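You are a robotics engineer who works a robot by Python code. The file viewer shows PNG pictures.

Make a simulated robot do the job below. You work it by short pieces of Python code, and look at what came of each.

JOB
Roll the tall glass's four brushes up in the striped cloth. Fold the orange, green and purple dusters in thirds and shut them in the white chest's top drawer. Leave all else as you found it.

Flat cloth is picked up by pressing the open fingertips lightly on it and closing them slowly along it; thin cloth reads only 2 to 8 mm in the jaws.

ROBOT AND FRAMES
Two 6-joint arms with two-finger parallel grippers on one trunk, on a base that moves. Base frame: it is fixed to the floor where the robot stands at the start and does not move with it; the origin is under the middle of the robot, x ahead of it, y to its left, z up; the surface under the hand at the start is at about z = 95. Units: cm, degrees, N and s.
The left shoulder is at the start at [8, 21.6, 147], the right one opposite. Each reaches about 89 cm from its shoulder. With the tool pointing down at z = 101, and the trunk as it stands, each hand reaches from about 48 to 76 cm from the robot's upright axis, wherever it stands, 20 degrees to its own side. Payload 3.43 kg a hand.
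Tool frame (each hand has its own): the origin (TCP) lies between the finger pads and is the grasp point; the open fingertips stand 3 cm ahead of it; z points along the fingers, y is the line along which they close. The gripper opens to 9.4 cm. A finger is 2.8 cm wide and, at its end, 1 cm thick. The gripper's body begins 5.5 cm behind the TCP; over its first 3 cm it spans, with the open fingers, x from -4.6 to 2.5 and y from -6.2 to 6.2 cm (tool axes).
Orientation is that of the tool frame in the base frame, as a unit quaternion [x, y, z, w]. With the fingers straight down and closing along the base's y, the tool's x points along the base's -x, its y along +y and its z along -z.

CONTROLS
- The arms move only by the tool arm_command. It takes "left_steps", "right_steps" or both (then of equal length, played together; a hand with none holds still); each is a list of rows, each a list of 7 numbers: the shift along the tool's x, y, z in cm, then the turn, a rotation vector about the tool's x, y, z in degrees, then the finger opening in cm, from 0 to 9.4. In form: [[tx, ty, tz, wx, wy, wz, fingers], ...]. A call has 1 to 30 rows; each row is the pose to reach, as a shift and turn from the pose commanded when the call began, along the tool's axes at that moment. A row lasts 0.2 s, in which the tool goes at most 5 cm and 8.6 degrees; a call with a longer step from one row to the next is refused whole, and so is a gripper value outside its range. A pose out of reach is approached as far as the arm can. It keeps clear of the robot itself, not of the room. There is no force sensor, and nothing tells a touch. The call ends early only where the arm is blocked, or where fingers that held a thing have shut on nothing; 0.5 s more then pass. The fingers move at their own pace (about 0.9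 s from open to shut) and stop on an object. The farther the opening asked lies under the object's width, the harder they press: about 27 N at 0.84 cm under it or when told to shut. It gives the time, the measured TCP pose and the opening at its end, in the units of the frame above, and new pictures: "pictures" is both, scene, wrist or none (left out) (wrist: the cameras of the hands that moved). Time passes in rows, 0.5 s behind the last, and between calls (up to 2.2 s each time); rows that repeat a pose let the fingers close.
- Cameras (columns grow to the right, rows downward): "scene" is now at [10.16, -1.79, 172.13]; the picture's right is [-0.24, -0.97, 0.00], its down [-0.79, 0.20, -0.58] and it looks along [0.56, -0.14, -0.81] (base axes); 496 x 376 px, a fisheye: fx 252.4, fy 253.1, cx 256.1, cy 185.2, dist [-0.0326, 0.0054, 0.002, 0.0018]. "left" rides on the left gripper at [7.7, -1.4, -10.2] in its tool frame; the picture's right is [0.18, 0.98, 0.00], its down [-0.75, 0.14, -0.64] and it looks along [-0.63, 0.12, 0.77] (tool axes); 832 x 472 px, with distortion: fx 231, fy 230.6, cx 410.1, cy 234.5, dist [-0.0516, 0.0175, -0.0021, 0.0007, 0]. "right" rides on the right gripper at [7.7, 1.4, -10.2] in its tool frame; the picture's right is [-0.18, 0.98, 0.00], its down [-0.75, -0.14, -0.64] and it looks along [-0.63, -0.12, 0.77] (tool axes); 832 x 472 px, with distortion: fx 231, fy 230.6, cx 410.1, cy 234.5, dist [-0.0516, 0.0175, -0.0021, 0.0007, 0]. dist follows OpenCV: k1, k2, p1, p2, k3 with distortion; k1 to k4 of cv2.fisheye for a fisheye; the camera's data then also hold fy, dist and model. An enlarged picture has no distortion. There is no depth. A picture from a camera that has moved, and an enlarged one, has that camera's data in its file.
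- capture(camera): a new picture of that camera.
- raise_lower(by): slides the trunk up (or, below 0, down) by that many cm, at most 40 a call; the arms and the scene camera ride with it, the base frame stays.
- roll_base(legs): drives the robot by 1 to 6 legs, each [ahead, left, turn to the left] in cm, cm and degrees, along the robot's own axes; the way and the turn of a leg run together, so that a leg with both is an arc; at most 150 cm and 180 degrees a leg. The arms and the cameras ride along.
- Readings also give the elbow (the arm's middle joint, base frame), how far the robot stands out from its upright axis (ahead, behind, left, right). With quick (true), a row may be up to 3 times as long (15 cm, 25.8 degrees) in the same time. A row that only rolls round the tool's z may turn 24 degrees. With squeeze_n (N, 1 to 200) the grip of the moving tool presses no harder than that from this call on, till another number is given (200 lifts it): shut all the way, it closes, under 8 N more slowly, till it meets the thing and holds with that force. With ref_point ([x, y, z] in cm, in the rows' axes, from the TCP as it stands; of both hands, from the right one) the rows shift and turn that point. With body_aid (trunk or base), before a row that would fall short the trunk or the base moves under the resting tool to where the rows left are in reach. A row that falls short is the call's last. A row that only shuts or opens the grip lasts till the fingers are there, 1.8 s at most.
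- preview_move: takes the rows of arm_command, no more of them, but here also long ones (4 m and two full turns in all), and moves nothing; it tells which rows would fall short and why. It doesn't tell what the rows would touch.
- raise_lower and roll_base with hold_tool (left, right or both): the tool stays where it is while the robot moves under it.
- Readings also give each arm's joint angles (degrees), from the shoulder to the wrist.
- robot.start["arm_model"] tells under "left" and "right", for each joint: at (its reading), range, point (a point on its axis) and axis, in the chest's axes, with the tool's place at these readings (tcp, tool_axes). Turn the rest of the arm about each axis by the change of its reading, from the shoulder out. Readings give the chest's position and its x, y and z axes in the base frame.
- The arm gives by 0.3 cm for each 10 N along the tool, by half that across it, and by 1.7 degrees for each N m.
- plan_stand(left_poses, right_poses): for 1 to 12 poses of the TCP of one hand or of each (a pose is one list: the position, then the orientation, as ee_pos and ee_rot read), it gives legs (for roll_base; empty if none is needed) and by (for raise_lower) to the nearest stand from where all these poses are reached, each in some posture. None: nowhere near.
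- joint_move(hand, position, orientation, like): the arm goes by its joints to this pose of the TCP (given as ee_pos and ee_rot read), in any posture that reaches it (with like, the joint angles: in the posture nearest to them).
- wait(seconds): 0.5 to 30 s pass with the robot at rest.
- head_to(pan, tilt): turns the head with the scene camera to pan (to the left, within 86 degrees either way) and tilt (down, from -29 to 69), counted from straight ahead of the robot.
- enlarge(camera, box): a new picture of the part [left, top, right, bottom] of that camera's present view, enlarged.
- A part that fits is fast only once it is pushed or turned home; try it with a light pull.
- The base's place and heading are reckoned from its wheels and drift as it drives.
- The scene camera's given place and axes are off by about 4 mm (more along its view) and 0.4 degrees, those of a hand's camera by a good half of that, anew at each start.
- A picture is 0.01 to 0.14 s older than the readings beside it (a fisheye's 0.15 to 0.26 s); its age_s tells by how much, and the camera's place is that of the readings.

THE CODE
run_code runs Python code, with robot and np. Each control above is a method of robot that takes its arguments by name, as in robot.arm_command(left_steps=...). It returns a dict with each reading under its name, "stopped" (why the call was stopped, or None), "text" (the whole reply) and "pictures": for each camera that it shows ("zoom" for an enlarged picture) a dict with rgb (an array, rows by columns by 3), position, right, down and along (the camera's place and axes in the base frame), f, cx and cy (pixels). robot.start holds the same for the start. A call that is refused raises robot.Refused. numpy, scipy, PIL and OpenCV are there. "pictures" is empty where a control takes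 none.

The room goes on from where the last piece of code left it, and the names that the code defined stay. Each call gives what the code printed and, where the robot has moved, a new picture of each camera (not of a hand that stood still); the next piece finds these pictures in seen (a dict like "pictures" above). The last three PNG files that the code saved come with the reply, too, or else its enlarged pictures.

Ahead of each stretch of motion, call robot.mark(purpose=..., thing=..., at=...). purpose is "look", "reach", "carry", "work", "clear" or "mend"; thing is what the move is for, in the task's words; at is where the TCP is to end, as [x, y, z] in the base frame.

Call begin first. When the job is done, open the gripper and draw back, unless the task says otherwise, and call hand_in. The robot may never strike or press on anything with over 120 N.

Request:
begin()

```text
The code runs in /workdir/runs/start0.
t: 0.0
left_ee_pos: [52.79, 6.39, 99.97]
left_ee_rot: [0.0, 1.0, 0.0, 0.0]
left_grip_width: 9.4
left_joint angles: [-18.7, 20.1, 0.0, 87.9, 0.0, -108.0, 18.7]
left_elbow: [23.1, 16.5, 114.2]
right_ee_pos: [43.93, -29.99, 99.99]
right_ee_rot: [0.001, 1.0, 0.0, 0.001]
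right_grip_width: 9.4
right_joint angles: [13.2, 4.1, 0.0, 109.6, 0.0, -113.7, -13.1]
right_elbow: [14.1, -23.0, 111.1]
trunk travel left (down, up): [-80.1, 3.9]
robot x, y, heading: [-0.0, 0.09, 0.3]
stands out: [58.0, 33.0, 30.0, 36.0]
chest position: [0.03, -0.01, 146.98]
chest axes: [[1.0, 0.0, -0.0002], [0.0, 1.0, 0.0001], [0.0002, -0.0001, 1.0]]
head pan, tilt: [-14.1, 54.4]
at 0 s; pictures: scene, right, left
```

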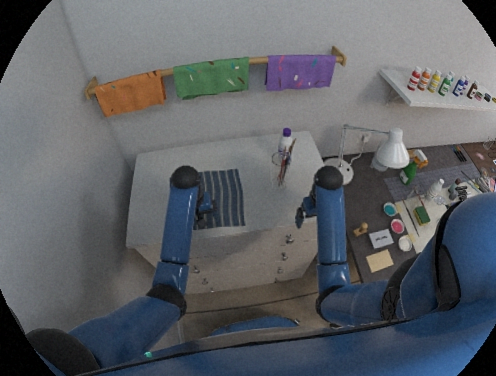

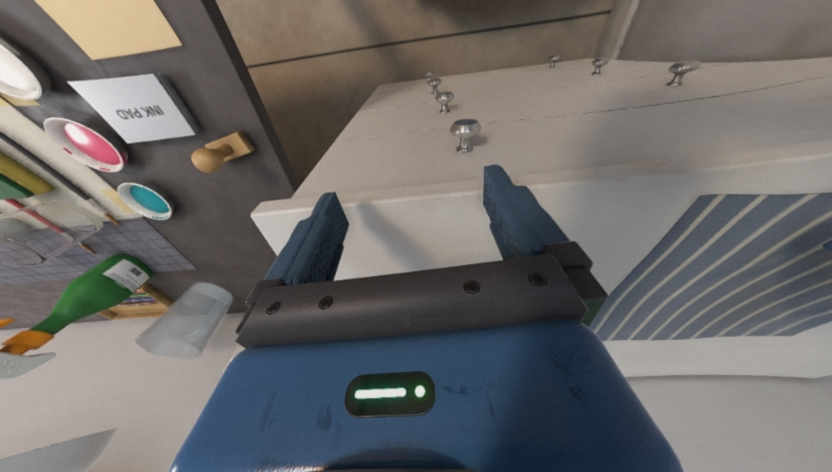

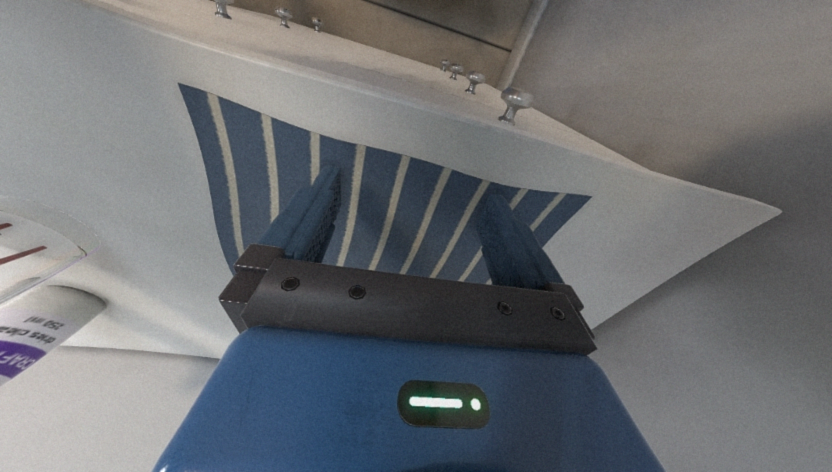

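```python
import numpy as np, cv2, json
from PIL import Image
print(robot.start.keys())
for k,v in robot.start['pictures'].items():
    print(k,{a:(b if a!='rgb' else b.shape) for a,b in v.items()})
print(robot.start['arm_model'])
Z={}
for n,box in dict(rail=[70,30,360,130],chest=[115,115,335,305],glass=[250,115,320,195]).items():
    r=robot.enlarge(camera='scene',box=box)
    Z[n]=r['pictures']['zoom']
    print(n,{a:(b if a!='rgb' else b.shape) for a,b in Z[n].items()})
```

```text
dict_keys(['stopped', 'text', 't', 'left_ee_pos', 'left_ee_rot', 'left_grip_width', 'left_joint angles', 'left_elbow', 'right_ee_pos', 'right_ee_rot', 'right_grip_width', 'right_joint angles', 'right_elbow', 'trunk travel left (down, up)', 'robot x, y, heading', 'stands out', 'chest position', 'chest axes', 'head pan, tilt', 'pictures', 'arm_model'])
scene {'position': array([ 10.16,  -1.79, 172.13]), 'right': array([-0.2434, -0.9699,  0.    ]), 'down': array([-0.7888,  0.1979, -0.5819]), 'along': array([ 0.5644, -0.1416, -0.8133]), 'f': 252.4, 'cx': 256.1, 'cy': 185.2, 'fy': 253.1, 'dist': array([-0.0326,  0.0054,  0.002 ,  0.0018]), 'model': 'fisheye', 'age_s': 0.212, 'rgb': (376, 496, 3)}
right {'position': array([ 36.21, -28.48, 110.22]), 'right': array([ 0.1829,  0.9831, -0.0014]), 'down': array([ 0.7529, -0.1391,  0.6432]), 'along': array([ 0.6322, -0.1187, -0.7657]), 'f': 231.0, 'cx': 410.1, 'cy': 234.5, 'fy': 230.6, 'dist': array([-0.0516,  0.0175, -0.0021,  0.0007,  0.    ]), 'model': 'radial', 'age_s': 0.092, 'rgb': (472, 832, 3)}
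left {'position': array([ 45.08,   4.96, 110.11]), 'right': array([-0.1858,  0.9826, -0.0013]), 'down': array([0.7535, 0.1433, 0.6417]), 'along': array([ 0.6307,  0.1183, -0.767 ]), 'f': 231.0, 'cx': 410.1, 'cy': 234.5, 'fy': 230.6, 'dist': array([-0.0516,  0.0175, -0.0021,  0.0007,  0.    ]), 'model': 'radial', 'age_s': 0.104, 'rgb': (472, 832, 3)}
{'left': {'at': [-18.72, 20.09, 0.0, 87.86, 0.0, -107.97, 18.71], 'range': [[-107.0, 107.0], [-66.0, 124.0], [0.0, 0.0], [2.0, 147.0], [-164.0, 164.0], [-115.0, 115.0], [-172.0, 172.0]], 'point': [[7.97, 21.57, 10.21], [7.97, 21.57, 0.02], [11.51, 20.37, -10.19], [23.06, 16.46, -32.74], [33.29, 12.99, -33.13], [52.75, 6.4, -26.47], [52.75, 6.4, -33.47]], 'axis': [[-0.0002, 0.0001, 1.0], [-0.321, -0.9471, 0.0], [0.0, 0.0, 0.0], [-0.321, -0.9471, 0.0], [-0.9009, 0.3053, -0.3083], [-0.321, -0.9471, 0.0], [0.0002, 0.0, 1.0]], 'slides': [False, False, False, False, False, False, False], 'tcp': [52.75, 6.4, -46.97], 'tool_axes': [[-1.0, 0.0001, 0.0002], [0.0001, 1.0, 0.0], [-0.0002, 0.0, -1.0]]}, 'right': {'at': [13.2, 4.12, 0.0, 109.63, 0.0, -113.68, -13.15], 'range': [[-107.0, 107.0], [-66.0, 124.0], [0.0, 0.0], [2.0, 147.0], [-164.0, 164.0], [-115.0, 115.0], [-172.0, 172.0]], 'point': [[7.97, -21.56, 10.21], [7.97, -21.56, 0.02], [8.73, -21.73, -10.82], [14.11, -22.99, -35.86], [24.61, -25.46, -35.15], [43.85, -29.97, -26.45], [43.86, -29.97, -33.45]], 'axis': [[0.0002, -0.0001, -1.0], [-0.2283, -0.9736, 0.0], [0.0, 0.0, 0.0], [-0.2283, -0.9736, 0.0], [0.8911, -0.209, 0.4029], [-0.2283, -0.9736, 0.0001], [0.0014, -0.0004, -1.0]], 'slides': [False, False, False, False, False, False, False], 'tcp': [43.88, -29.98, -46.95], 'tool_axes': [[-1.0, 0.0009, -0.0014], [0.0009, 1.0, -0.0004], [0.0014, -0.0004, -1.0]]}}
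rail {'position': array([ 10.16,  -1.79, 172.13]), 'right': array([-0.2434, -0.9699,  0.    ]), 'down': array([-0.7888,  0.1979, -0.5819]), 'along': array([ 0.5644, -0.1416, -0.8133]), 'f': 296.9, 'cx': 341.5, 'cy': 423.2, 'age_s': 0.212, 'rgb': (496, 496, 3)}
chest {'position': array([ 10.16,  -1.79, 172.13]), 'right': array([-0.2434, -0.9699,  0.    ]), 'down': array([-0.7888,  0.1979, -0.5819]), 'along': array([ 0.5644, -0.1416, -0.8133]), 'f': 468.3, 'cx': 329.1, 'cy': 184.5, 'age_s': 0.212, 'rgb': (496, 496, 3)}
glass {'position': array([ 10.16,  -1.79, 172.13]), 'right': array([-0.2434, -0.9699,  0.    ]), 'down': array([-0.7888,  0.1979, -0.5819]), 'along': array([ 0.5644, -0.1416, -0.8133]), 'f': 1490.8, 'cx': 67.2, 'cy': 436.2, 'age_s': 0.212, 'rgb': (496, 496, 3)}
at 0 s; pictures: 002_zoom.png, 003_zoom.png, 004_zoom.png
```

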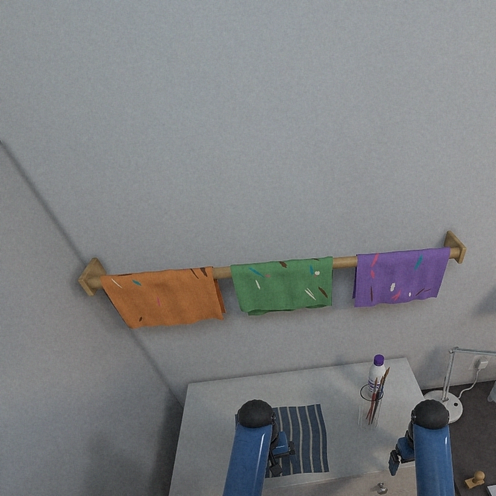

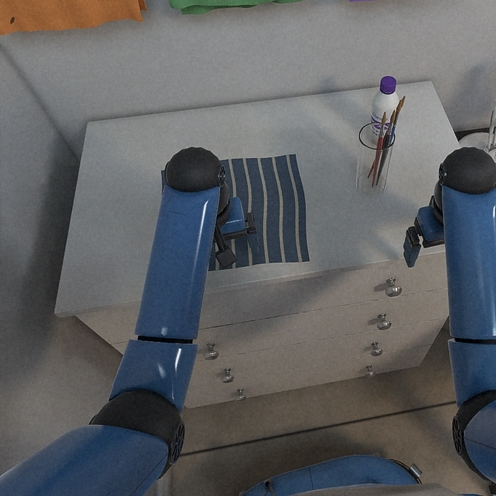

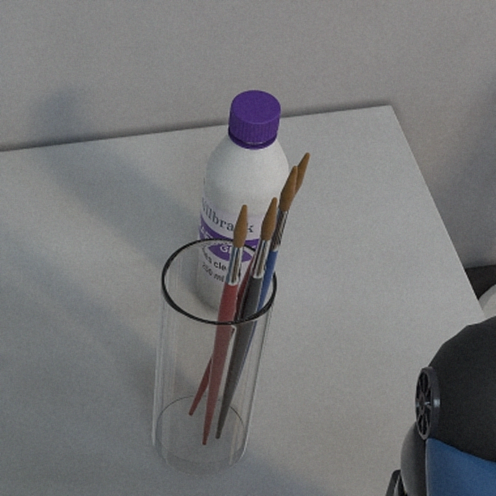

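```python
from scipy.spatial.transform import Rotation as Rot
np.set_printoptions(precision=2,suppress=True,linewidth=160)
def ray(p,u,v):
    fx=p['f']; fy=p.get('fy',fx)
    K=np.array([[fx,0,p['cx']],[0,fy,p['cy']],[0,0,1.]])
    pt=np.array([[[u,v]]],float)
    if p.get('model')=='fisheye':
        x,y=cv2.fisheye.undistortPoints(pt,K,np.array(p['dist'],float))[0,0]
    elif 'dist' in p:
        x,y=cv2.undistortPointsIter(pt,K,np.array(p['dist'],float),None,None,(cv2.TERM_CRITERIA_COUNT|cv2.TERM_CRITERIA_EPS,100,1e-9))[0,0]
    else:
        x=(u-p['cx'])/fx;y=(v-p['cy'])/fy
    d=x*np.array(p['right'])+y*np.array(p['down'])+np.array(p['along'])
    return np.array(p['position'],float),d/np.linalg.norm(d)
def onz(p,u,v,z):
    o,d=ray(p,u,v); return o+d*(z-o[2])/d[2]
def onplane(p,u,v,P0,n):
    o,d=ray(p,u,v); n=np.array(n,float); return o+d*((np.array(P0)-o)@n)/(d@n)
def proj(p,P):
    P=np.atleast_2d(np.array(P,float))-np.array(p['position'])
    C=np.stack([P@p['right'],P@p['down'],P@p['along']],1)
    fx=p['f']; fy=p.get('fy',fx)
    K=np.array([[fx,0,p['cx']],[0,fy,p['cy']],[0,0,1.]])
    if p.get('model')=='fisheye':
        return cv2.fisheye.projectPoints(C[None],np.zeros(3),np.zeros(3),K,np.array(p['dist'],float))[0][0]
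    return cv2.projectPoints(C,np.zeros(3),np.zeros(3),K,np.array(p.get('dist',np.zeros(5)),float))[0][:,0]
def tri(*obs):
    A=np.zeros((3,3));b=np.zeros(3);R=[]
    for p,u,v in obs:
        o,d=ray(p,u,v);M=np.eye(3)-np.outer(d,d);A+=M;b+=M@o;R.append((o,M))
    X=np.linalg.solve(A,b)
    return X,[round(float(np.linalg.norm(M@(X-o))),2) for o,M in R]
def save(img,name,scale=1):
    im=Image.fromarray(np.asarray(img).astype(np.uint8))
    if scale!=1: im=im.resize((int(im.width*scale),int(im.height*scale)),Image.LANCZOS)
    im.save(name)
def zoom(cam,box):
    return robot.enlarge(camera=cam,box=[int(b) for b in box])['pictures']['zoom']
S0=robot.start['pictures']
c=Z['chest']
print('top corners',[onz(c,*q,95) for q in [(87,122),(432,81),(55,314)]])
print('cloth',[onz(c,*q,95) for q in [(296,154),(309,261),(162,171)]])
L=S0['left'];R_=S0['right']
print('L: ',[onz(L,*q,95) for q in [(178,83),(591,195),(781,211)]])
print('R: ',[onz(R_,*q,95) for q in [(251,214),(700,194)]])
print(tri((c,309,261),(L,178,83),(R_,700,194)))
print('knob',tri((c,393,287),(L,221,3),(R_,465,128)))
print('knobL',tri((c,211,351),(L,516,97),(R_,683,68)))
Z['o']=zoom('scene',[80,55,175,150]);Z['g']=zoom('scene',[165,35,260,130]);Z['p']=zoom('scene',[255,25,350,120])
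```

```text
top corners [array([93.57, 33.17, 95.  ]), array([ 87.35, -46.68,  95.  ]), array([48.85, 36.28, 95.  ])]
cloth [array([ 73.12, -10.34,  95.  ]), array([48.03, -7.53, 95.  ]), array([75.42, 17.46, 95.  ])]
L:  [array([49.02, -7.68, 95.  ]), array([51.1 , 20.11, 95.  ]), array([49.73, 35.82, 95.  ])]
R:  [array([ 44.27, -43.27,  95.  ]), array([48.9 , -8.07, 95.  ])]
(array([48.82, -7.74, 94.68]), [0.59, 0.3, 0.29])
knob (array([ 47.26, -22.66,  70.74]), [4.03, 3.82, 1.29])
knobL (array([48.2 , 20.27, 61.49]), [3.23, 4.9, 1.86])
at 0 s; pictures: 005_zoom.png, 006_zoom.png, 007_zoom.png
```

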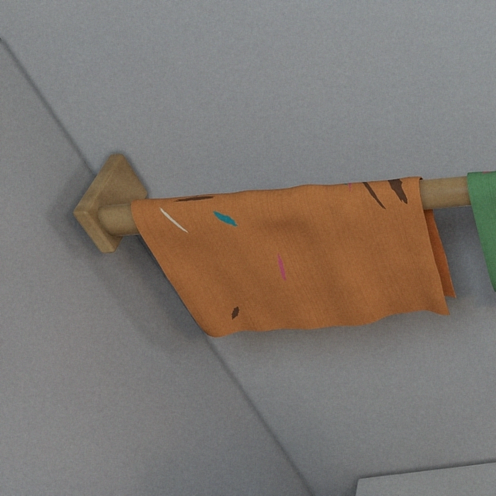

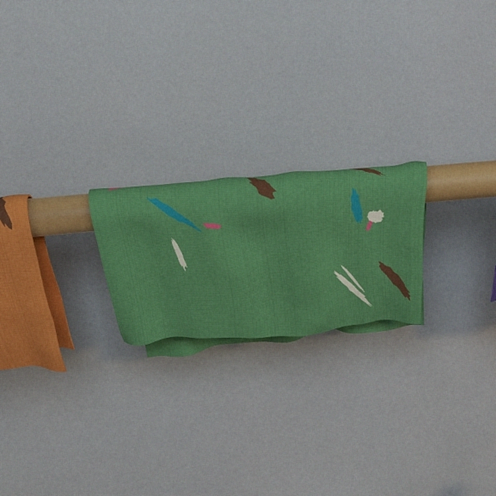

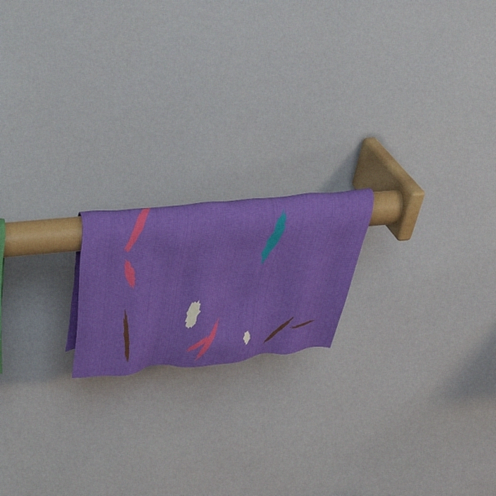

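```python
Z['k']=zoom('scene',[225,205,325,305]);Z['kl']=zoom('scene',[120,215,220,315]);Z['cl']=zoom('scene',[170,155,255,240])
```

```text
at 0 s; pictures: 008_zoom.png, 009_zoom.png, 010_zoom.png
```

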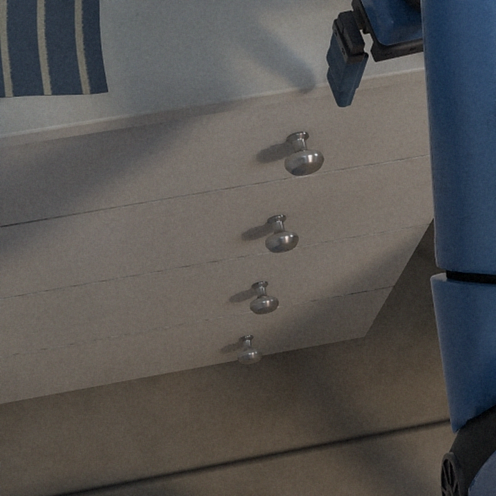

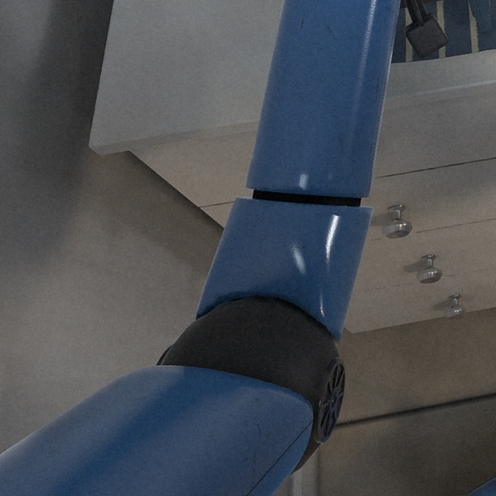

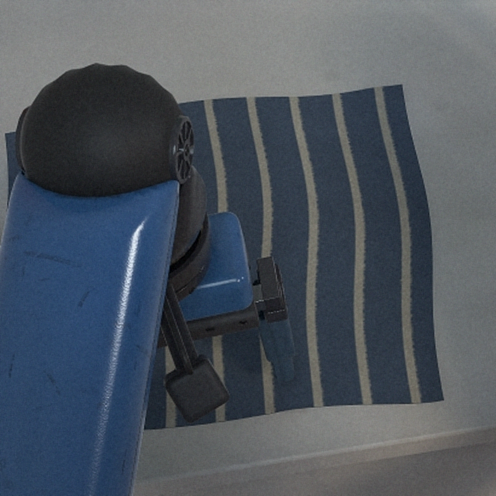

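```python
Z['rk']=zoom('right',[380,40,560,220]);Z['lk']=zoom('left',[420,20,600,200]);Z['lg']=zoom('left',[0,180,220,400])
```

```text
at 0 s; pictures: 011_zoom.png, 012_zoom.png, 013_zoom.png
```

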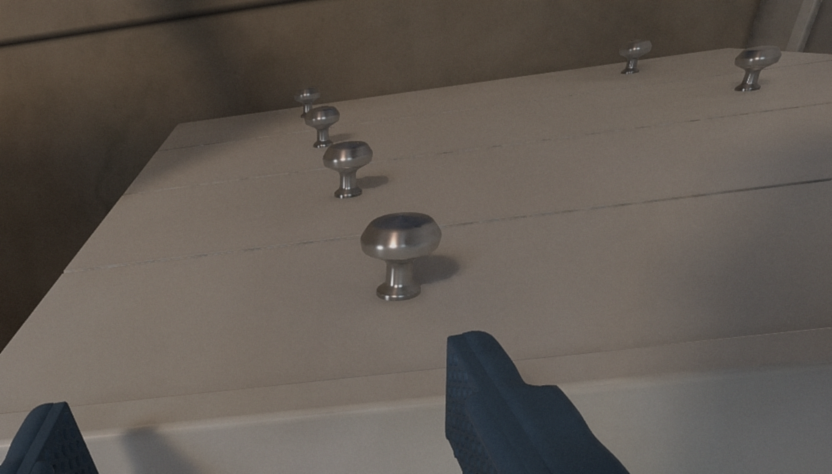

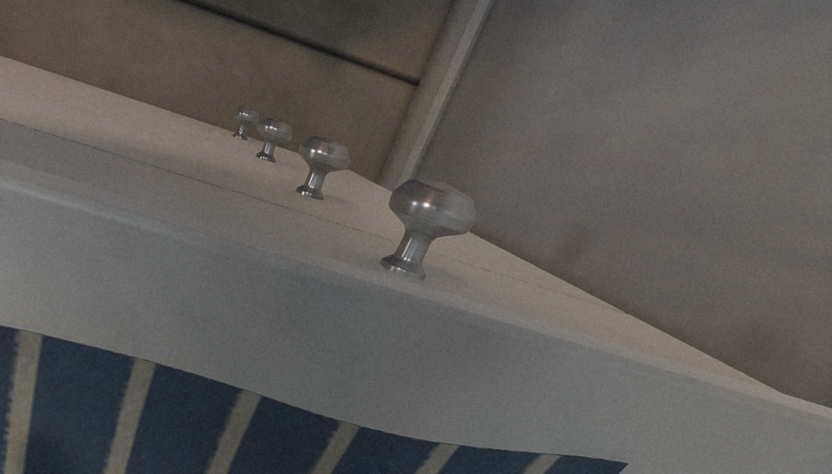

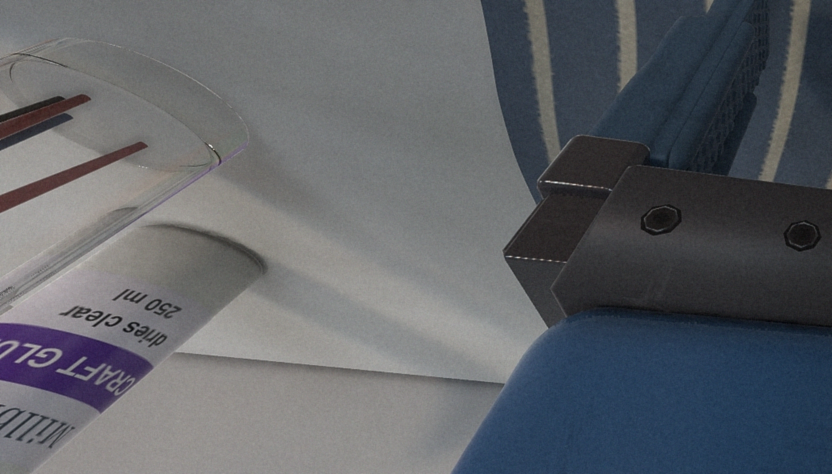

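```python
k=Z['k'];rk=Z['rk'];lk=Z['lk'];kl=Z['kl'];lg=Z['lg'];g=Z['glass']
print('R knob head',tri((k,304,162),(rk,401,237)))
print('R knob base',tri((k,297,137),(rk,398,293)))
print('R2 head',tri((k,282,241),(rk,347,157)))
print('R3 head',tri((k,264,304),(rk,322,117)))
print('L1 head',tri((R_,683,68),(lk,432,208)))
print('L1 base',tri((R_,674,84),(lk,403,268)))
print('L2 head',tri((kl,398,228),(lk,324,154),(R_,598,62)))
print('L3 head',tri((kl,429,274),(lk,273,131)))
cl=Z['cl']
print('cloth FR',tri((cl,443,400),(L,178,83),(R_,700,194)))
print('brush ends',tri((g,205,444),(lg,90,97)),tri((g,218,437),(lg,65,98)),tri((g,190,414),(lg,147,145)))
print('glass base', onz(g,202,438,95), onz(g,152,432,95),onz(g,248,440,95))
for z in (106,108,110,112): print(z,onz(g,219,281,z),onz(g,162,277,z),onz(g,276,284,z))
print('bottle', onz(lg,268,265,95), onz(lg,150,225,95))
```

```text
R knob head (array([ 44.28, -23.7 ,  81.94]), [0.56, 0.56])
R knob base (array([ 46.63, -23.89,  82.18]), [0.61, 0.61])
R2 head (array([ 44.62, -23.82,  60.3 ]), [0.58, 0.58])
R3 head (array([ 44.73, -23.84,  37.26]), [0.56, 0.56])
L1 head (array([50.71, 31.97, 46.74]), [0.79, 0.79])
L1 base (array([55.06, 32.4 , 45.75]), [0.38, 0.38])
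L2 head (array([49.98, 20.49, 39.23]), [3.92, 2.73, 3.31])
L3 head (array([47.46, 17.5 , 37.11]), [0.09, 0.09])
cloth FR (array([48.83, -7.76, 94.69]), [0.55, 0.28, 0.27])
brush ends (array([ 61.01, -23.24,  95.86]), [0.52, 0.52]) (array([ 61.27, -24.2 ,  95.88]), [0.48, 0.48]) (array([ 63.34, -22.93,  96.01]), [0.5, 0.5])
glass base [ 61.46 -23.49  95.  ] [ 62.69 -20.54  95.  ] [ 60.6  -26.28  95.  ]
106 [ 64.78 -24.72 106.  ] [ 65.9  -21.55 106.  ] [ 63.74 -27.9  106.  ]
108 [ 63.13 -24.02 108.  ] [ 64.22 -20.95 108.  ] [ 62.12 -27.11 108.  ]
110 [ 61.48 -23.33 110.  ] [ 62.53 -20.35 110.  ] [ 60.5  -26.32 110.  ]
112 [ 59.83 -22.64 112.  ] [ 60.84 -19.75 112.  ] [ 58.88 -25.53 112.  ]
bottle [ 75.08 -26.28  95.  ] [ 72.05 -29.82  95.  ]
at 0 s; pictures: none, as the robot has not moved
```

```python
AM=robot.start['arm_model']
ST=dict(robot.start)
def upd(r):
    global ST
    for k_,v_ in r.items():
        if k_ not in('pictures',): ST[k_]=v_
    return r
def fk_local(h,q,full=False):
    m=AM[h];T=np.eye(4);pts=[]
    for i in range(7):
        a=np.array(m['axis'][i],float);p=np.array(m['point'][i],float)
        pts.append((T@np.append(p,1))[:3])
        if np.linalg.norm(a)<.1: continue
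        Rm=Rot.from_rotvec(a/np.linalg.norm(a)*np.radians(q[i]-m['at'][i])).as_matrix()
        Ti=np.eye(4);Ti[:3,:3]=Rm;Ti[:3,3]=p-Rm@p;T=T@Ti
    P=(T@np.append(m['tcp'],1))[:3];Rm=T[:3,:3]@Rot.from_matrix(np.array(m['tool_axes']).T).as_matrix()
    return (P,Rm,np.array(pts)) if full else (P,Rm)
def chestT(st=None):
    st=st or ST
    return np.array(st['chest position'],float),np.array(st['chest axes'],float).T
from scipy.optimize import least_squares
IDX=[0,1,3,4,5,6]
def ik(h,P,Rm,q0=None,chest=None):
    cp,cR=chest or chestT()
    Pl=cR.T@(np.array(P)-cp);Rl=cR.T@Rm
    q0=np.array(ST[h+'_joint angles'] if q0 is None else q0,float)
    rg=np.array(AM[h]['range'])[IDX]
    def f(x):
        q=np.zeros(7);q[IDX]=x;p,r=fk_local(h,q)
        return np.r_[p-Pl,20*Rot.from_matrix(r.T@Rl).as_rotvec()]
    s=least_squares(f,np.clip(q0[IDX],rg[:,0]+.01,rg[:,1]-.01),bounds=(rg[:,0],rg[:,1]))
    q=np.zeros(7);q[IDX]=s.x
    return q,float(np.linalg.norm(s.fun))
def pose(h): return np.array(ST[h+'_ee_pos'],float),Rot.from_quat(ST[h+'_ee_rot']).as_matrix()
for h in('left','right'): print(ik(h,*pose(h)))
# chest frame
print('edges',[onz(c,*q,94.7) for q in [(87,122),(432,81),(55,314)]],onz(L,781,211,94.7),onz(R_,251,214,94.7))
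print('wall base lines', onz(lg,180,353,94.7),onz(lg,500,383,94.7))
th=np.radians(-4.3);U=np.array([np.cos(th),np.sin(th),0]);V=np.array([-np.sin(th),np.cos(th),0]);W=np.array([0,0,1.])
o=Z['o'];gr=Z['g'];pu=Z['p']
for off in (0,2):
    P0=np.array([93.6,33.2,95])+off*U
    print('bracket at wall',onplane(o,122,153,P0,U),onplane(pu,368,138,P0,U),onplane(pu,353,183,P0,U))
for off in (-5,-8,-11):
    P0=np.array([93.6,33.2,95])+off*U
    print(off,'rail',onplane(o,115,218,P0,U),onplane(o,445,191,P0,U),onplane(pu,40,236,P0,U),onplane(pu,385,207,P0,U))
    print('  bracket tip',onplane(o,76,210,P0,U),onplane(o,105,251,P0,U),onplane(pu,424,192,P0,U),onplane(pu,408,239,P0,U))
print('base front',[onz(S0['scene'],260,317,z) for z in (20,30,40)])
```

```text
(array([ -18.72,   20.1 ,    0.  ,   87.79,   -0.  , -107.89,   18.71]), 1.5898476749308294e-14)
(array([  13.21,    4.13,    0.  ,  109.57,    0.03, -113.58,  -13.09]), 2.0564190583882246e-14)
edges [array([93.89, 33.3 , 94.7 ]), array([ 87.65, -46.85,  94.7 ]), array([49.  , 36.43, 94.7 ])] [49.82 36.43 94.7 ] [ 44.43 -43.56  94.7 ]
wall base lines [ 89.84 -40.77  94.7 ] [ 91.27 -19.81  94.7 ]
bracket at wall [ 93.82  36.18 138.29] [ 87.33 -50.2  138.08] [ 87.35 -49.91 134.57]
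bracket at wall [ 95.9   37.12 137.45] [ 89.24 -51.4  137.23] [ 89.27 -51.1  133.64]
-5 rail [ 88.93  37.76 135.05] [ 86.76   8.88 134.94] [ 84.5  -21.08 134.82] [ 82.3  -50.36 134.77]
  bracket tip [ 89.12  40.37 136.04] [ 89.13  40.47 132.14] [ 82.07 -53.47 135.71] [ 82.08 -53.39 131.89]
-8 rail [ 85.8   36.19 136.53] [ 83.72   8.45 136.42] [ 81.55 -20.32 136.3 ] [ 79.44 -48.43 136.25]
  bracket tip [ 85.99  38.69 137.47] [ 86.    38.79 133.73] [ 79.21 -51.42 137.16] [ 79.22 -51.34 133.48]
-11 rail [ 82.68  34.62 138.  ] [ 80.68   8.03 137.89] [ 78.6  -19.55 137.78] [ 76.58 -46.5  137.73]
  bracket tip [ 82.86  37.02 138.9 ] [ 82.86  37.11 135.32] [ 76.36 -49.37 138.61] [ 76.37 -49.29 135.08]
base front [array([23.78, -7.55, 20.  ]), array([22.89, -7.17, 30.  ]), array([21.99, -6.79, 40.  ])]
at 0 s; pictures: none, as the robot has not moved
```

```python
th=np.radians(-3.9);U=np.array([np.cos(th),np.sin(th),0]);V=np.array([-np.sin(th),np.cos(th),0])
def C2B(u,v,z): return u*U+v*V+z*W
def B2C(P): P=np.asarray(P,float); return np.stack([P@U,P@V,P@W],-1)
Z['g2']=zoom('scene',[262,128,312,190])
Z['rc']=zoom('right',[660,160,780,280])
Z['lc']=zoom('left',[140,50,260,170])
save(Z['g2']['rgb'],'g2.png',2);save(Z['rc']['rgb'],'rc.png');save(Z['lc']['rgb'],'lc.png')
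```

```text
at 0 s; pictures: g2.png, rc.png, lc.png
```

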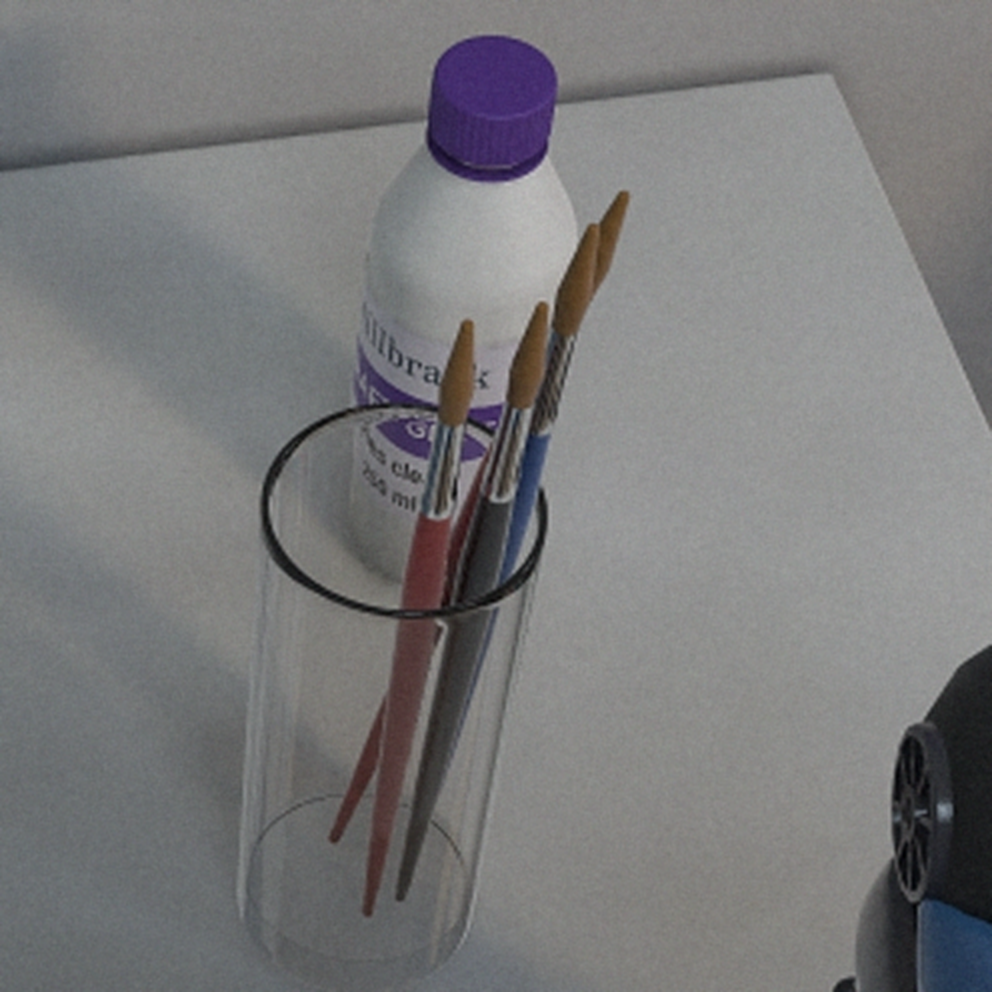

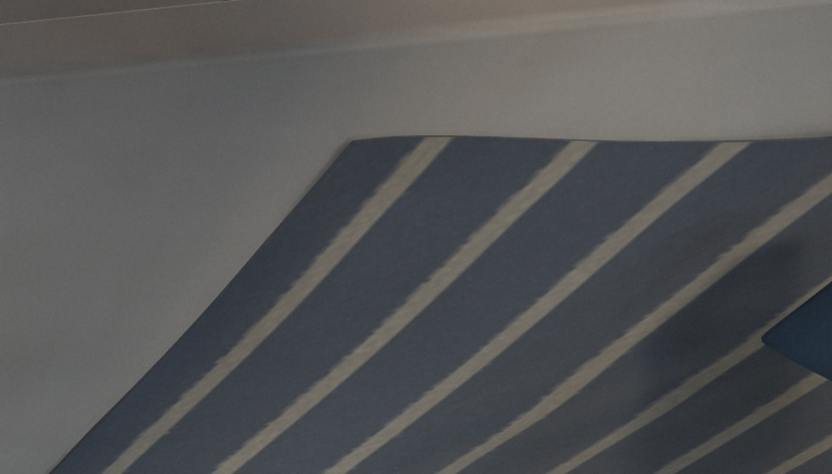

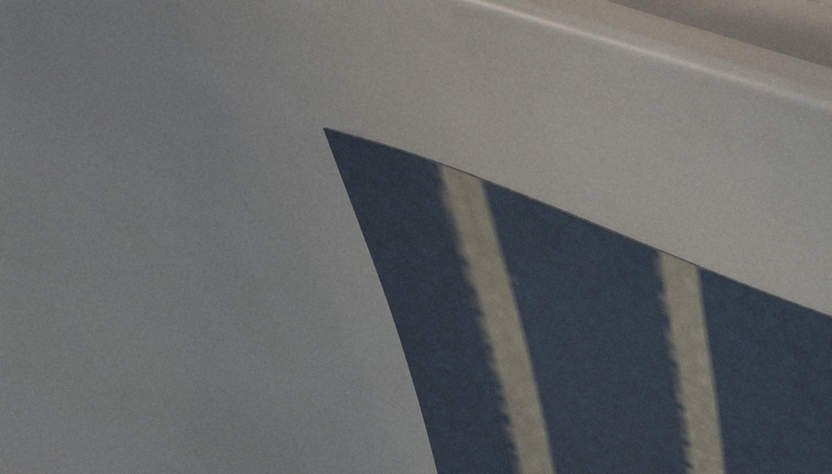

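```python
rc=Z['rc'];lc=Z['lc'];g2=Z['g2']
print(tri((rc,351,141),(lc,323,128)),tri((rc,438,137),(lc,461,171)),tri((rc,584,141),(lc,677,259)))
def corr(p,x):
    # x: translation(3) and rotvec deg(3) in camera axes
    A=np.stack([p['right'],p['down'],p['along']],1)
    A2=A@Rot.from_rotvec(np.radians(x[3:6])).as_matrix()
    q=dict(p);q['position']=np.array(p['position'])+A@x[:3];q['right'],q['down'],q['along']=A2.T
    return q
OBS=[[('s',cl,443,400),('r',rc,351,141),('l',lc,323,128)],
     [('s',cl,416,403),('r',rc,438,137),('l',lc,461,171)],
     [('s',cl,367,404),('r',rc,584,141),('l',lc,677,259)],
     [('s',k,304,162),('r',rk,401,237)],[('s',k,297,137),('r',rk,398,293)],[('s',k,282,241),('r',rk,347,157)],[('s',k,264,304),('r',rk,322,117)],
     [('s',kl,398,228),('l',lk,324,154)],[('s',kl,429,274),('l',lk,273,131)],
     [('s',g2,368/2,915/2),('l',lg,90,97)],[('s',g2,401/2,899/2),('l',lg,65,98)],[('s',g2,333/2,841/2),('l',lg,147,145)],
     [('s',kl,90,145),('l',L,781,211)]]
CAL={'s':np.zeros(6),'l':np.zeros(6),'r':np.zeros(6)}
def fitcal(OBS):
    def f(x):
        cal={'s':x[:6],'l':x[6:12],'r':x[12:18]};res=[]
        for ob in OBS:
            oo=[(corr(p,cal[c_]),u,v) for c_,p,u,v in ob]
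            X,_=tri(*oo)
            for p,u,v in oo:
                o_,d=ray(p,u,v);e=np.cross(d,X-o_)/np.linalg.norm(X-o_);res+=list(e/0.002)
        return np.r_[res,x[:6]/[.4,.4,.6,.4,.4,.4],x[6:]/.22]
    s=least_squares(f,np.zeros(18));return {'s':s.x[:6],'l':s.x[6:12],'r':s.x[12:18]}
CAL=fitcal(OBS);print(CAL)
for ob in OBS: print(tri(*[(corr(p,CAL[c_]),u,v) for c_,p,u,v in ob]))
def cs(p): return corr(p,CAL['s'])
def cL(p): return corr(p,CAL['l'])
def cR(p): return corr(p,CAL['r'])
def line2(p1,a1,b1,p2,a2,b2,pts):
    o2,d1=ray(p2,*a2);_,d2=ray(p2,*b2);n=np.cross(d1,d2)
    return [onplane(p1,*q,o2,n) for q in pts]
G=cs(g2);LG=cL(lg)
for nm,pts,l2 in [('red1',[(184,457),(217,257),(233,161)],[(90,97),(0,131)]),('black',[(200,449),(251,249),(271,152)],[(65,98),(0,117)]),('blue',[(272,217),(297,113)],[(73,117),(0,146)]),('red2',[(166,420),(313,96)],[(147,145),(0,202)])]:
    print(nm,line2(G,None,None,LG,*l2,pts))
```

```text
(array([49.11, -7.86, 94.86]), [0.06, 0.06]) (array([49.35, -6.14, 94.8 ]), [0.07, 0.07]) (array([49.99, -3.22, 94.81]), [0.06, 0.06])
{'s': array([ 0.05, -0.16,  0.04,  0.48, -0.16, -0.36]), 'l': array([-0.03,  0.  ,  0.11,  0.01, -0.03,  0.07]), 'r': array([ 0.02, -0.06, -0.13,  0.06,  0.04,  0.02])}
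(array([49.08, -7.73, 94.9 ]), [0.02, 0.02, 0.01])
(array([49.31, -6.04, 94.85]), [0.02, 0.01, 0.02])
(array([49.95, -3.11, 94.88]), [0.01, 0.01, 0.01])
(array([ 44.37, -23.71,  83.14]), [0.0, 0.0])
(array([ 46.84, -23.9 ,  82.97]), [0.02, 0.02])
(array([ 44.5 , -23.78,  63.07]), [0.02, 0.02])
(array([ 44.51, -23.75,  41.66]), [0.01, 0.01])
(array([47.23, 16.62, 63.  ]), [0.05, 0.05])
(array([47.39, 16.69, 41.45]), [0.03, 0.03])
(array([ 61.63, -23.42,  95.87]), [0.02, 0.02])
(array([ 61.88, -24.38,  95.88]), [0.0, 0.0])
(array([ 64.03, -23.2 ,  95.95]), [0.02, 0.02])
(array([49.97, 36.6 , 94.54]), [0.01, 0.01])
red1 [array([ 61.66, -23.44,  95.82]), array([ 59.63, -22.91, 113.3 ]), array([ 58.88, -22.72, 119.81])]
black [array([ 61.81, -24.32,  96.03]), array([ 57.17, -23.29, 116.35]), array([ 55.36, -22.66, 123.72])]
blue [array([ 62.09, -26.3 , 112.38]), array([ 61.46, -26.34, 119.18])]
red2 [array([ 64.03, -23.18,  95.97]), array([ 61.07, -26.73, 120.39])]
at 0 s; pictures: none, as the robot has not moved
```

```python
ZT=94.75
b=[onz(G,u/2,v/2,95.8) for u,v in [(251,868),(474,875)]];print('inner base',b,np.mean(b,0),np.linalg.norm(b[0]-b[1]))
for z in (109,110,111,112):
    b=[onz(G,u/2,v/2,z) for u,v in [(263,505),(547,520)]];print(z,np.mean(b,0),np.linalg.norm(b[0]-b[1]))
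for z in (108,110,112,114): print('cap',onz(G,494/2,75/2,z))
print('bottle base edge',onz(G,345/2,535/2,ZT),onz(LG,268,265,ZT),onz(LG,150,225,ZT))
bots=dict(red1=[61.63,-23.42,95.87],black=[61.88,-24.38,95.88],blue=[62.5,-24.4,95.9],red2=[64.03,-23.2,95.95])
tips=dict(red1=(467,321),black=(543,303),blue=(594,225),red2=(626,192))
for Lb in (22,23,24,25):
  print(Lb)
  for n in bots:
    o_,d=ray(G,tips[n][0]/2,tips[n][1]/2);B=np.array(bots[n]);w=o_-B
    t=-(w@d)-np.sqrt((w@d)**2-w@w+Lb**2);T=o_+t*d
    at=lambda z:B+(T-B)*(z-B[2])/(T[2]-B[2])
    print('  ',n,T,at(110.5),np.linalg.norm(at(110.5)[:2]-[62.2,-23.6]).round(2),at(114))
CLc=cs(cl);Cc=cs(c)
print('cloth', [onz(CLc,*q,94.87) for q in [(443,400),(402,85),(4,132)]], onz(cL(L),591,195,94.87))
print('top',[B2C(onz(Cc,*q,ZT)) for q in [(87,122),(432,81),(55,314)]],B2C(onz(cR(R_),251,214,ZT)))
print('knob',B2C([44.37,-23.71,83.14]),B2C([46.84,-23.9,82.97]),B2C([47.23,16.62,63]))
```

```text
inner base [array([ 63.78, -20.95,  95.8 ]), array([ 62.22, -26.45,  95.8 ])] [ 63.  -23.7  95.8] 5.714726114973811
109 [ 63.44 -23.81 109.  ] 6.477739674499445
110 [ 62.6  -23.46 110.  ] 6.375237321251945
111 [ 61.76 -23.12 111.  ] 6.272734968004453
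112 [ 60.92 -22.77 112.  ] 6.17023261475696
cap [ 78.08 -30.8  108.  ]
cap [ 75.97 -29.9  110.  ]
cap [ 73.86 -29.   112.  ]
cap [ 71.75 -28.1  114.  ]
bottle base edge [ 75.01 -26.89  94.75] [ 75.4  -26.63  94.75] [ 72.34 -30.2   94.75]
22
   red1 [ 60.72 -23.53 117.85] [ 61.02 -23.49 110.5 ] 1.18 [ 60.88 -23.51 114.  ]
   black [ 60.85 -25.21 117.84] [ 61.2  -24.93 110.5 ] 1.67 [ 61.03 -25.06 114.  ]
   blue [ 62.88 -27.02 117.74] [ 62.75 -26.15 110.5 ] 2.61 [ 62.81 -26.57 114.  ]
   red2 [ 64.01 -28.17 117.38] [ 64.02 -26.57 110.5 ] 3.49 [ 64.02 -27.38 114.  ]
23
   red1 [ 59.84 -23.15 118.8 ] [ 60.49 -23.25 110.5 ] 1.75 [ 60.22 -23.21 114.  ]
   black [ 59.97 -24.8  118.8 ] [ 60.66 -24.65 110.5 ] 1.86 [ 60.37 -24.71 114.  ]
   blue [ 61.86 -26.53 118.79] [ 62.09 -25.76 110.5 ] 2.16 [ 61.99 -26.08 114.  ]
   red2 [ 62.93 -27.64 118.49] [ 63.32 -26.06 110.5 ] 2.7 [ 63.15 -26.75 114.  ]
24
   red1 [ 58.99 -22.78 119.72] [ 60.01 -23.03 110.5 ] 2.26 [ 59.62 -22.94 114.  ]
   black [ 59.11 -24.4  119.72] [ 60.18 -24.39 110.5 ] 2.17 [ 59.77 -24.4  114.  ]
   blue [ 60.9  -26.07 119.79] [ 61.52 -25.42 110.5 ] 1.94 [ 61.29 -25.67 114.  ]
   red2 [ 61.91 -27.14 119.53] [ 62.72 -25.63 110.5 ] 2.1 [ 62.41 -26.21 114.  ]
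25
   red1 [ 58.16 -22.43 120.61] [ 59.58 -22.83 110.5 ] 2.73 [ 59.09 -22.69 114.  ]
   black [ 58.27 -24.02 120.62] [ 59.75 -24.17 110.5 ] 2.52 [ 59.24 -24.11 114.  ]
   blue [ 59.98 -25.63 120.74] [ 61.02 -25.12 110.5 ] 1.93 [ 60.66 -25.3  114.  ]
   red2 [ 60.94 -26.67 120.52] [ 62.2  -25.25 110.5 ] 1.65 [ 61.76 -25.75 114.  ]
cloth [array([49.12, -7.72, 94.87]), array([ 74.57, -10.21,  94.87]), array([76.97, 18.02, 94.87])] [51.21 20.13 94.87]
top [array([92.48, 40.15, 94.75]), array([ 92.49, -40.94,  94.75]), array([47.  , 39.72, 94.75])] [ 47.15 -40.37  94.75]
knob [ 45.88 -20.64  83.14] [ 48.36 -20.66  82.97] [45.99 19.79 63.  ]
at 0 s; pictures: none, as the robot has not moved
```

```python
from scipy.interpolate import PchipInterpolator, CubicHermiteSpline
from scipy.spatial.transform import Slerp
def Rt(yaw,pitch,roll=0):
    a,p=np.radians([yaw,pitch])
    z=np.array([np.cos(p)*np.cos(a),np.cos(p)*np.sin(a),-np.sin(p)]);y=np.array([-np.sin(a),np.cos(a),0]);x=np.cross(y,z)
    return np.stack([x,y,z],1)@Rot.from_rotvec([0,0,np.radians(roll)]).as_matrix()
CMD={}
def sync(h=None):
    for hh in ([h] if h else ['left','right']):
        P,R=pose(hh);g_=CMD[hh][2] if hh in CMD else 9.4
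        CMD[hh]=(P,R,g_)
sync()
def herm(t,Y):
    Y=np.array(Y,float)
    d=PchipInterpolator(t,Y,axis=0).derivative()(t) if len(t)>2 else np.zeros_like(Y)
    d[0]=0;d[-1]=0
    return CubicHermiteSpline(t,Y,d,axis=0)
def sample(h,wps,start=None):
    # wps: list of (rows,P,R,g); None keeps the previous value
    P,R,g_=start or CMD[h];t=[0];Ps=[P];Rs=[R];gs=[g_]
    for n,p,r,gg in wps:
        t.append(t[-1]+n);Ps.append(Ps[-1] if p is None else np.array(p,float));Rs.append(Rs[-1] if r is None else r);gs.append(gs[-1] if gg is None else gg)
    t=np.array(t,float);tt=np.arange(1,int(round(t[-1]))+1)
    Q=Rot.from_matrix(np.array(Rs)).as_quat()
    for i in range(1,len(Q)):
        if Q[i]@Q[i-1]<0:Q[i]*=-1
    PP=herm(t,Ps)(tt);QQ=herm(t,Q)(tt);GG=np.interp(tt,t,gs)
    return [(PP[i],Rot.from_quat(QQ[i]).as_matrix(),float(GG[i])) for i in range(len(tt))]
def check(h,seq,start=None,chest=None,q0=None,verbose=True):
    P,R,_=start or CMD[h];q=np.array(ST[h+'_joint angles'] if q0 is None else q0,float);ms=ma=me=mj=0;Qs=[];el=[]
    cp,cRm=chest or chestT()
    for p,r,g_ in seq:
        ms=max(ms,np.linalg.norm(p-P));ma=max(ma,np.degrees(Rot.from_matrix(R.T@r).magnitude()));P,R=p,r
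        q2,e=ik(h,p,r,q,chest);mj=max(mj,np.abs(q2-q).max());q=q2;me=max(me,e);Qs.append(q)
        el.append(cp+fk_local(h,q,True)[2]@cRm.T)
    Qs=np.array(Qs);el=np.array(el)
    if verbose: print(h,'n',len(seq),'step %.1f cm %.1f deg, ik err %.2f, joint step %.0f'%(ms,ma,me,mj),'\n   qmin',Qs.min(0).round(),'qmax',Qs.max(0).round(),'end',Qs[-1].round(),'\n   elbow end',el[-1,3].round(),'min z elbow/wrist',el[:,3,2].min().round(),el[:,5,2].min().round())
    return ms,ma,me,Qs,el
def rows(h,seq):
    P,R,_=CMD[h]
    return [[*map(float,R.T@(p-P)),*map(float,np.degrees(Rot.from_matrix(R.T@r).as_rotvec())),float(np.clip(g_,0,9.4))] for p,r,g_ in seq]
def play(left=None,right=None,pictures=None,**kw):
    seqs={h:s for h,s in(('left',left),('right',right)) if s}
    n=max(len(s) for s in seqs.values())
    for h in seqs: seqs[h]=list(seqs[h])+[seqs[h][-1]]*(n-len(seqs[h]))
    for i in range(0,n,30):
        a={h+'_steps':rows(h,s[i:i+30]) for h,s in seqs.items()}
        if pictures and i+30>=n:a['pictures']=pictures
        r=upd(robot.arm_command(**a,**kw))
        for h,s in seqs.items():CMD[h]=s[i:i+30][-1]
        if r['stopped']:
            print('STOPPED',r['stopped'],r['text'])
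            for h in seqs:sync(h)
            return r
    for h in seqs:
        P,R=pose(h);print(h,'at',P,'uvz',B2C(P),'err',P-CMD[h][0],'rot err',np.degrees(Rot.from_matrix(R@CMD[h][1].T).as_rotvec()),'grip',r[h+'_grip_width'])
    return r
def go(left=None,right=None,dry=False,**kw):
    s={h:sample(h,w) for h,w in(('left',left),('right',right)) if w}
    ok=True
    for h in s:
        ms,ma,me,_,_=check(h,s[h],verbose=dry)
        if ms>4.95 or ma>8.55 or me>0.3: ok=False;print('BAD',h,ms,ma,me)
    if dry or not ok:return None
    return play(**s,**kw)
def mark(purpose,thing,at): robot.mark(purpose=purpose,thing=thing,at=[round(float(x),1) for x in at])
Gp=np.array([61.6,-25.0,113.2]);Rg=Rt(-48,15)
pre=Gp-9*Rg[:,2]
go(left=[(5,[52.8,3,106],Rt(-10,70),8),(13,pre,Rg,5.5)],dry=True)
print(pre, ik('left',Gp,Rg,[-40,40,0,60,0,0,0]))
print(ik('left',C2B(55,3,98),Rt(-94,90)))
```

```text
left n 18 step 2.5 cm 6.9 deg, ik err 0.00, joint step 7 
   qmin [ -36.   10.    0.   89.   -6. -108.  -18.] qmax [-19.  20.   0. 112.  18. -38.  18.] end [-36.  13.   0.  98.  18. -38. -18.] 
   elbow end [ 18.  14. 113.] min z elbow/wrist 112.0 121.0
[ 55.78 -18.54 115.53] (array([-38.29,  26.56,   0.  ,  74.16,  20.69, -27.45, -21.07]), 4.099514103050071e-14)
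(array([-25.36,  27.8 ,   0.  ,  72.13,  -0.  , -99.93, -68.65]), 2.6477270831644704e-14)
at 0 s; pictures: none, as the robot has not moved
```

```python
mark('reach','four brushes',pre)
r=go(left=[(5,[52.8,3,106],Rt(-10,70),8),(11,pre,Rg,6)])
```

```text
left at [ 55.74 -18.56 115.55] uvz [ 56.87 -14.73 115.55] err [-0.04 -0.02  0.02] rot err [-0.   -0.14 -0.14] grip 5.88
at 4 s; pictures: scene, left
```

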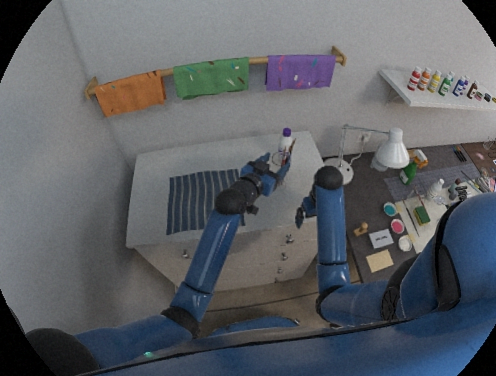

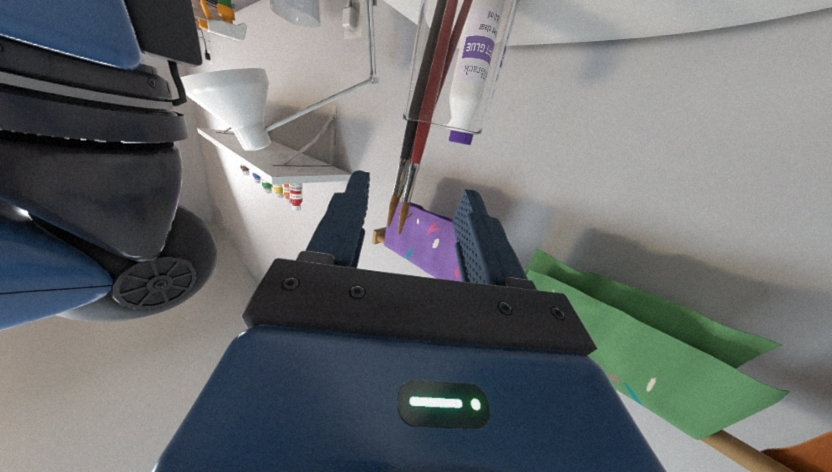

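```python
S1=dict(seen)
Z['lb']=zoom('left',[330,95,490,255]);Z['lgr']=zoom('left',[510,220,830,470]);Z['lpu']=zoom('left',[360,180,480,300])
Z['cl2']=zoom('scene',[160,155,250,245])
save(Z['lb']['rgb'],'a.png');save(Z['lgr']['rgb'],'b.png');save(Z['lpu']['rgb'],'c.png')
print(S1['scene']['position'],S1['scene']['along'],ST['chest position'],ST['robot x, y, heading'])
```

```text
[ 10.16  -1.79 172.13] [ 0.56 -0.14 -0.81] [0.03, -0.01, 146.98] [-0.0, 0.09, 0.3]
at 4 s; pictures: a.png, b.png, c.png
```

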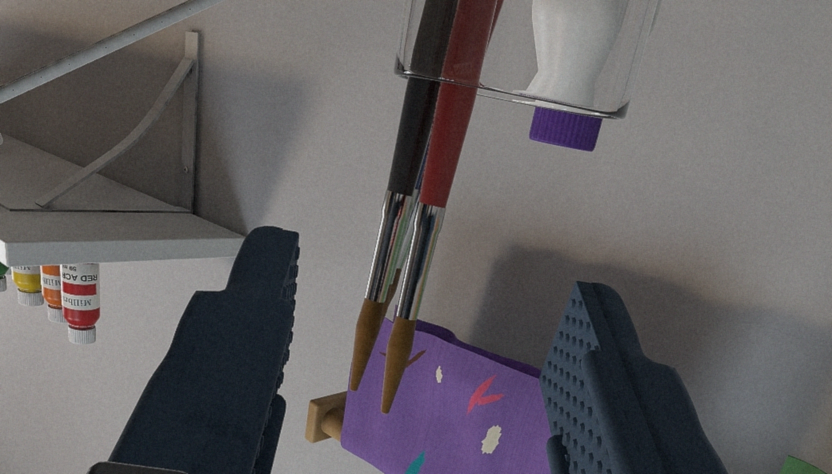

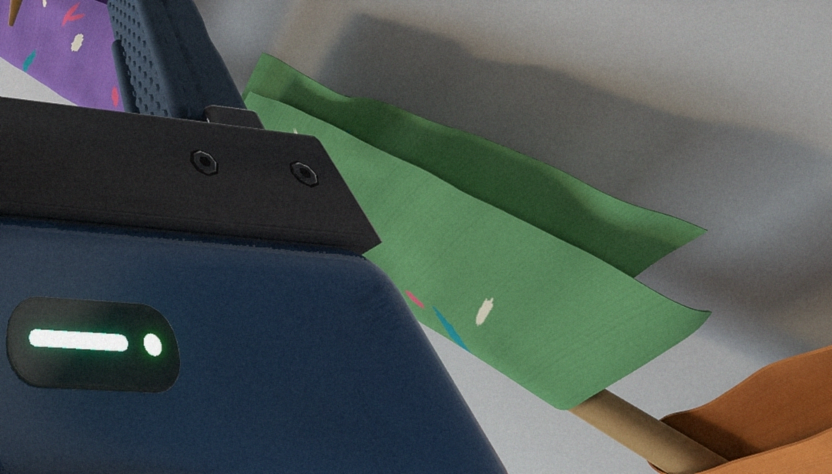

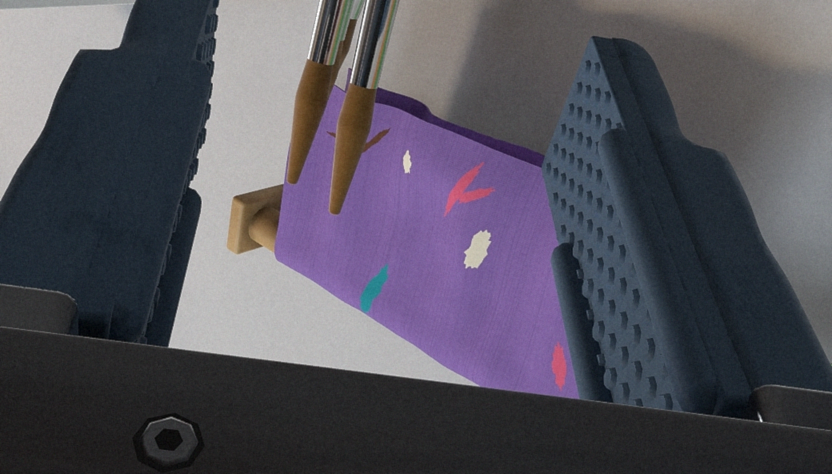

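```python
LB=cL(Z['lb']);LGR=cL(Z['lgr']);LPU=cL(Z['lpu']);GR=cs(gr);PU=cs(pu);OR=cs(o)
print('red1 tip',tri((G,467/2,321/2),(LB,385,413)),'ferrule bottom',tri((G,436/2,516/2),(LB,434,205)))
print('black tip',tri((G,543/2,303/2),(LB,353,391)),'ferrule bottom',tri((G,499/2,498/2),(LB,399,193)))
print('rim',[onz(LB,*q,109.6) for q in [(396,68),(627,112)]])
def T(*a):
    X,e=tri(*a);return B2C(X),e
print('green FL',T((GR,124,346),(LGR,711,311)),'BL',T((GR,149,357),(LGR,708,230)),'FR',T((GR,421,323),(LGR,248,92)),'BR',T((GR,425,324),(LGR,264,52)))
print('green white',T((GR,178,254),(LGR,485,311)),'pink',T((GR,211,226),(LGR,415,299)))
print('purple FR',T((PU,331,347),(LPU,335,86)),'white',T((PU,193,314),(LPU,478,249)),'teal',T((PU,274,237),(LPU,374,288)),'pink',T((PU,129,273),(LPU,560,366)))
print('bracket',T((PU,424,192),(LPU,229,249)),T((PU,408,239),(LPU,233,196)))
P,R=pose('left')
for n,B in bots.items(): print(n,R.T@(np.array(B)-P))
```

```text
red1 tip (array([ 59.68, -23.05, 119.  ]), [0.02, 0.02]) ferrule bottom (array([ 59.93, -22.97, 112.99]), [0.11, 0.11])
black tip (array([ 59.8 , -24.69, 119.01]), [0.04, 0.04]) ferrule bottom (array([ 60.1 , -24.45, 112.99]), [0.1, 0.1])
rim [array([ 68.18, -33.88, 109.6 ]), array([ 73.42, -25.78, 109.6 ])]
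green FL (array([ 82.97,  12.68, 126.65]), [0.17, 0.17]) BL (array([ 85.7 ,  11.68, 123.62]), [0.02, 0.02]) FR (array([ 82.42, -10.83, 126.39]), [0.05, 0.05]) BR (array([ 85.99, -11.5 , 123.99]), [0.1, 0.1])
green white (array([ 82.94,   7.01, 133.57]), [0.06, 0.06]) pink (array([ 82.75,   4.2 , 135.52]), [0.08, 0.08])
purple FR (array([ 83.7 , -40.45, 125.39]), [1.02, 1.02]) white (array([ 82.74, -27.48, 129.78]), [0.07, 0.07]) teal (array([ 83.34, -33.63, 135.36]), [0.06, 0.06]) pink (array([ 83.12, -21.73, 133.55]), [0.01, 0.01])
bracket (array([ 82.85, -45.2 , 138.2 ]), [0.15, 0.15]) (array([ 82.83, -45.23, 134.51]), [0.03, 0.03])
red1 [17.08  1.11 12.36]
black [16.84  0.65 13.21]
blue [16.71  1.1  13.62]
red2 [16.63  3.04 13.73]
at 4 s; pictures: none, as the robot has not moved
```

```python
def topview(p,u0,u1,v0,v1,z=94.87,s=20,grid=True):
    # plan view: up = +u, left = +v
    H=int((u1-u0)*s);Wd=int((v1-v0)*s)
    uu,vv=np.meshgrid(u1-(np.arange(H)+.5)/s,v1-(np.arange(Wd)+.5)/s,indexing='ij')
    P=uu[...,None]*U+vv[...,None]*V+z*W+ORG
    Pc=P.reshape(-1,3)-p['position'];C=np.stack([Pc@p['right'],Pc@p['down'],Pc@p['along']],1)
    if 'dist' in p: px=proj(p,P.reshape(-1,3))
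    else: px=C[:,:2]/C[:,2:]*p['f']+[p['cx'],p['cy']]
    px[C[:,2]<=0]=-10
    px=px.reshape(H,Wd,2).astype(np.float32)
    im=cv2.remap(p['rgb'],px[...,0],px[...,1],cv2.INTER_CUBIC)
    im=np.clip((im/255.)**0.75*280,0,255).astype(np.uint8)
    if grid:
        for u in range(int(np.ceil(u0/5))*5,int(u1)+1,5):
            y=int((u1-u)*s);cv2.putText(im,str(u),(2,y+4),0,.45,(255,255,0),1)
            for v in range(int(np.ceil(v0/5))*5,int(v1)+1,5):
                cv2.drawMarker(im,(int((v1-v)*s),y),(255,255,0),cv2.MARKER_CROSS,7,1)
        for v in range(int(np.ceil(v0/5))*5,int(v1)+1,5):
            cv2.putText(im,str(v),(int((v1-v)*s)-8,H-4),0,.45,(255,255,0),1)
    return im
ORG=np.zeros(3)
save(topview(cs(Z['cl2']),45,80,-10,30),'a.png')
```

```text
at 4 s; pictures: a.png
```

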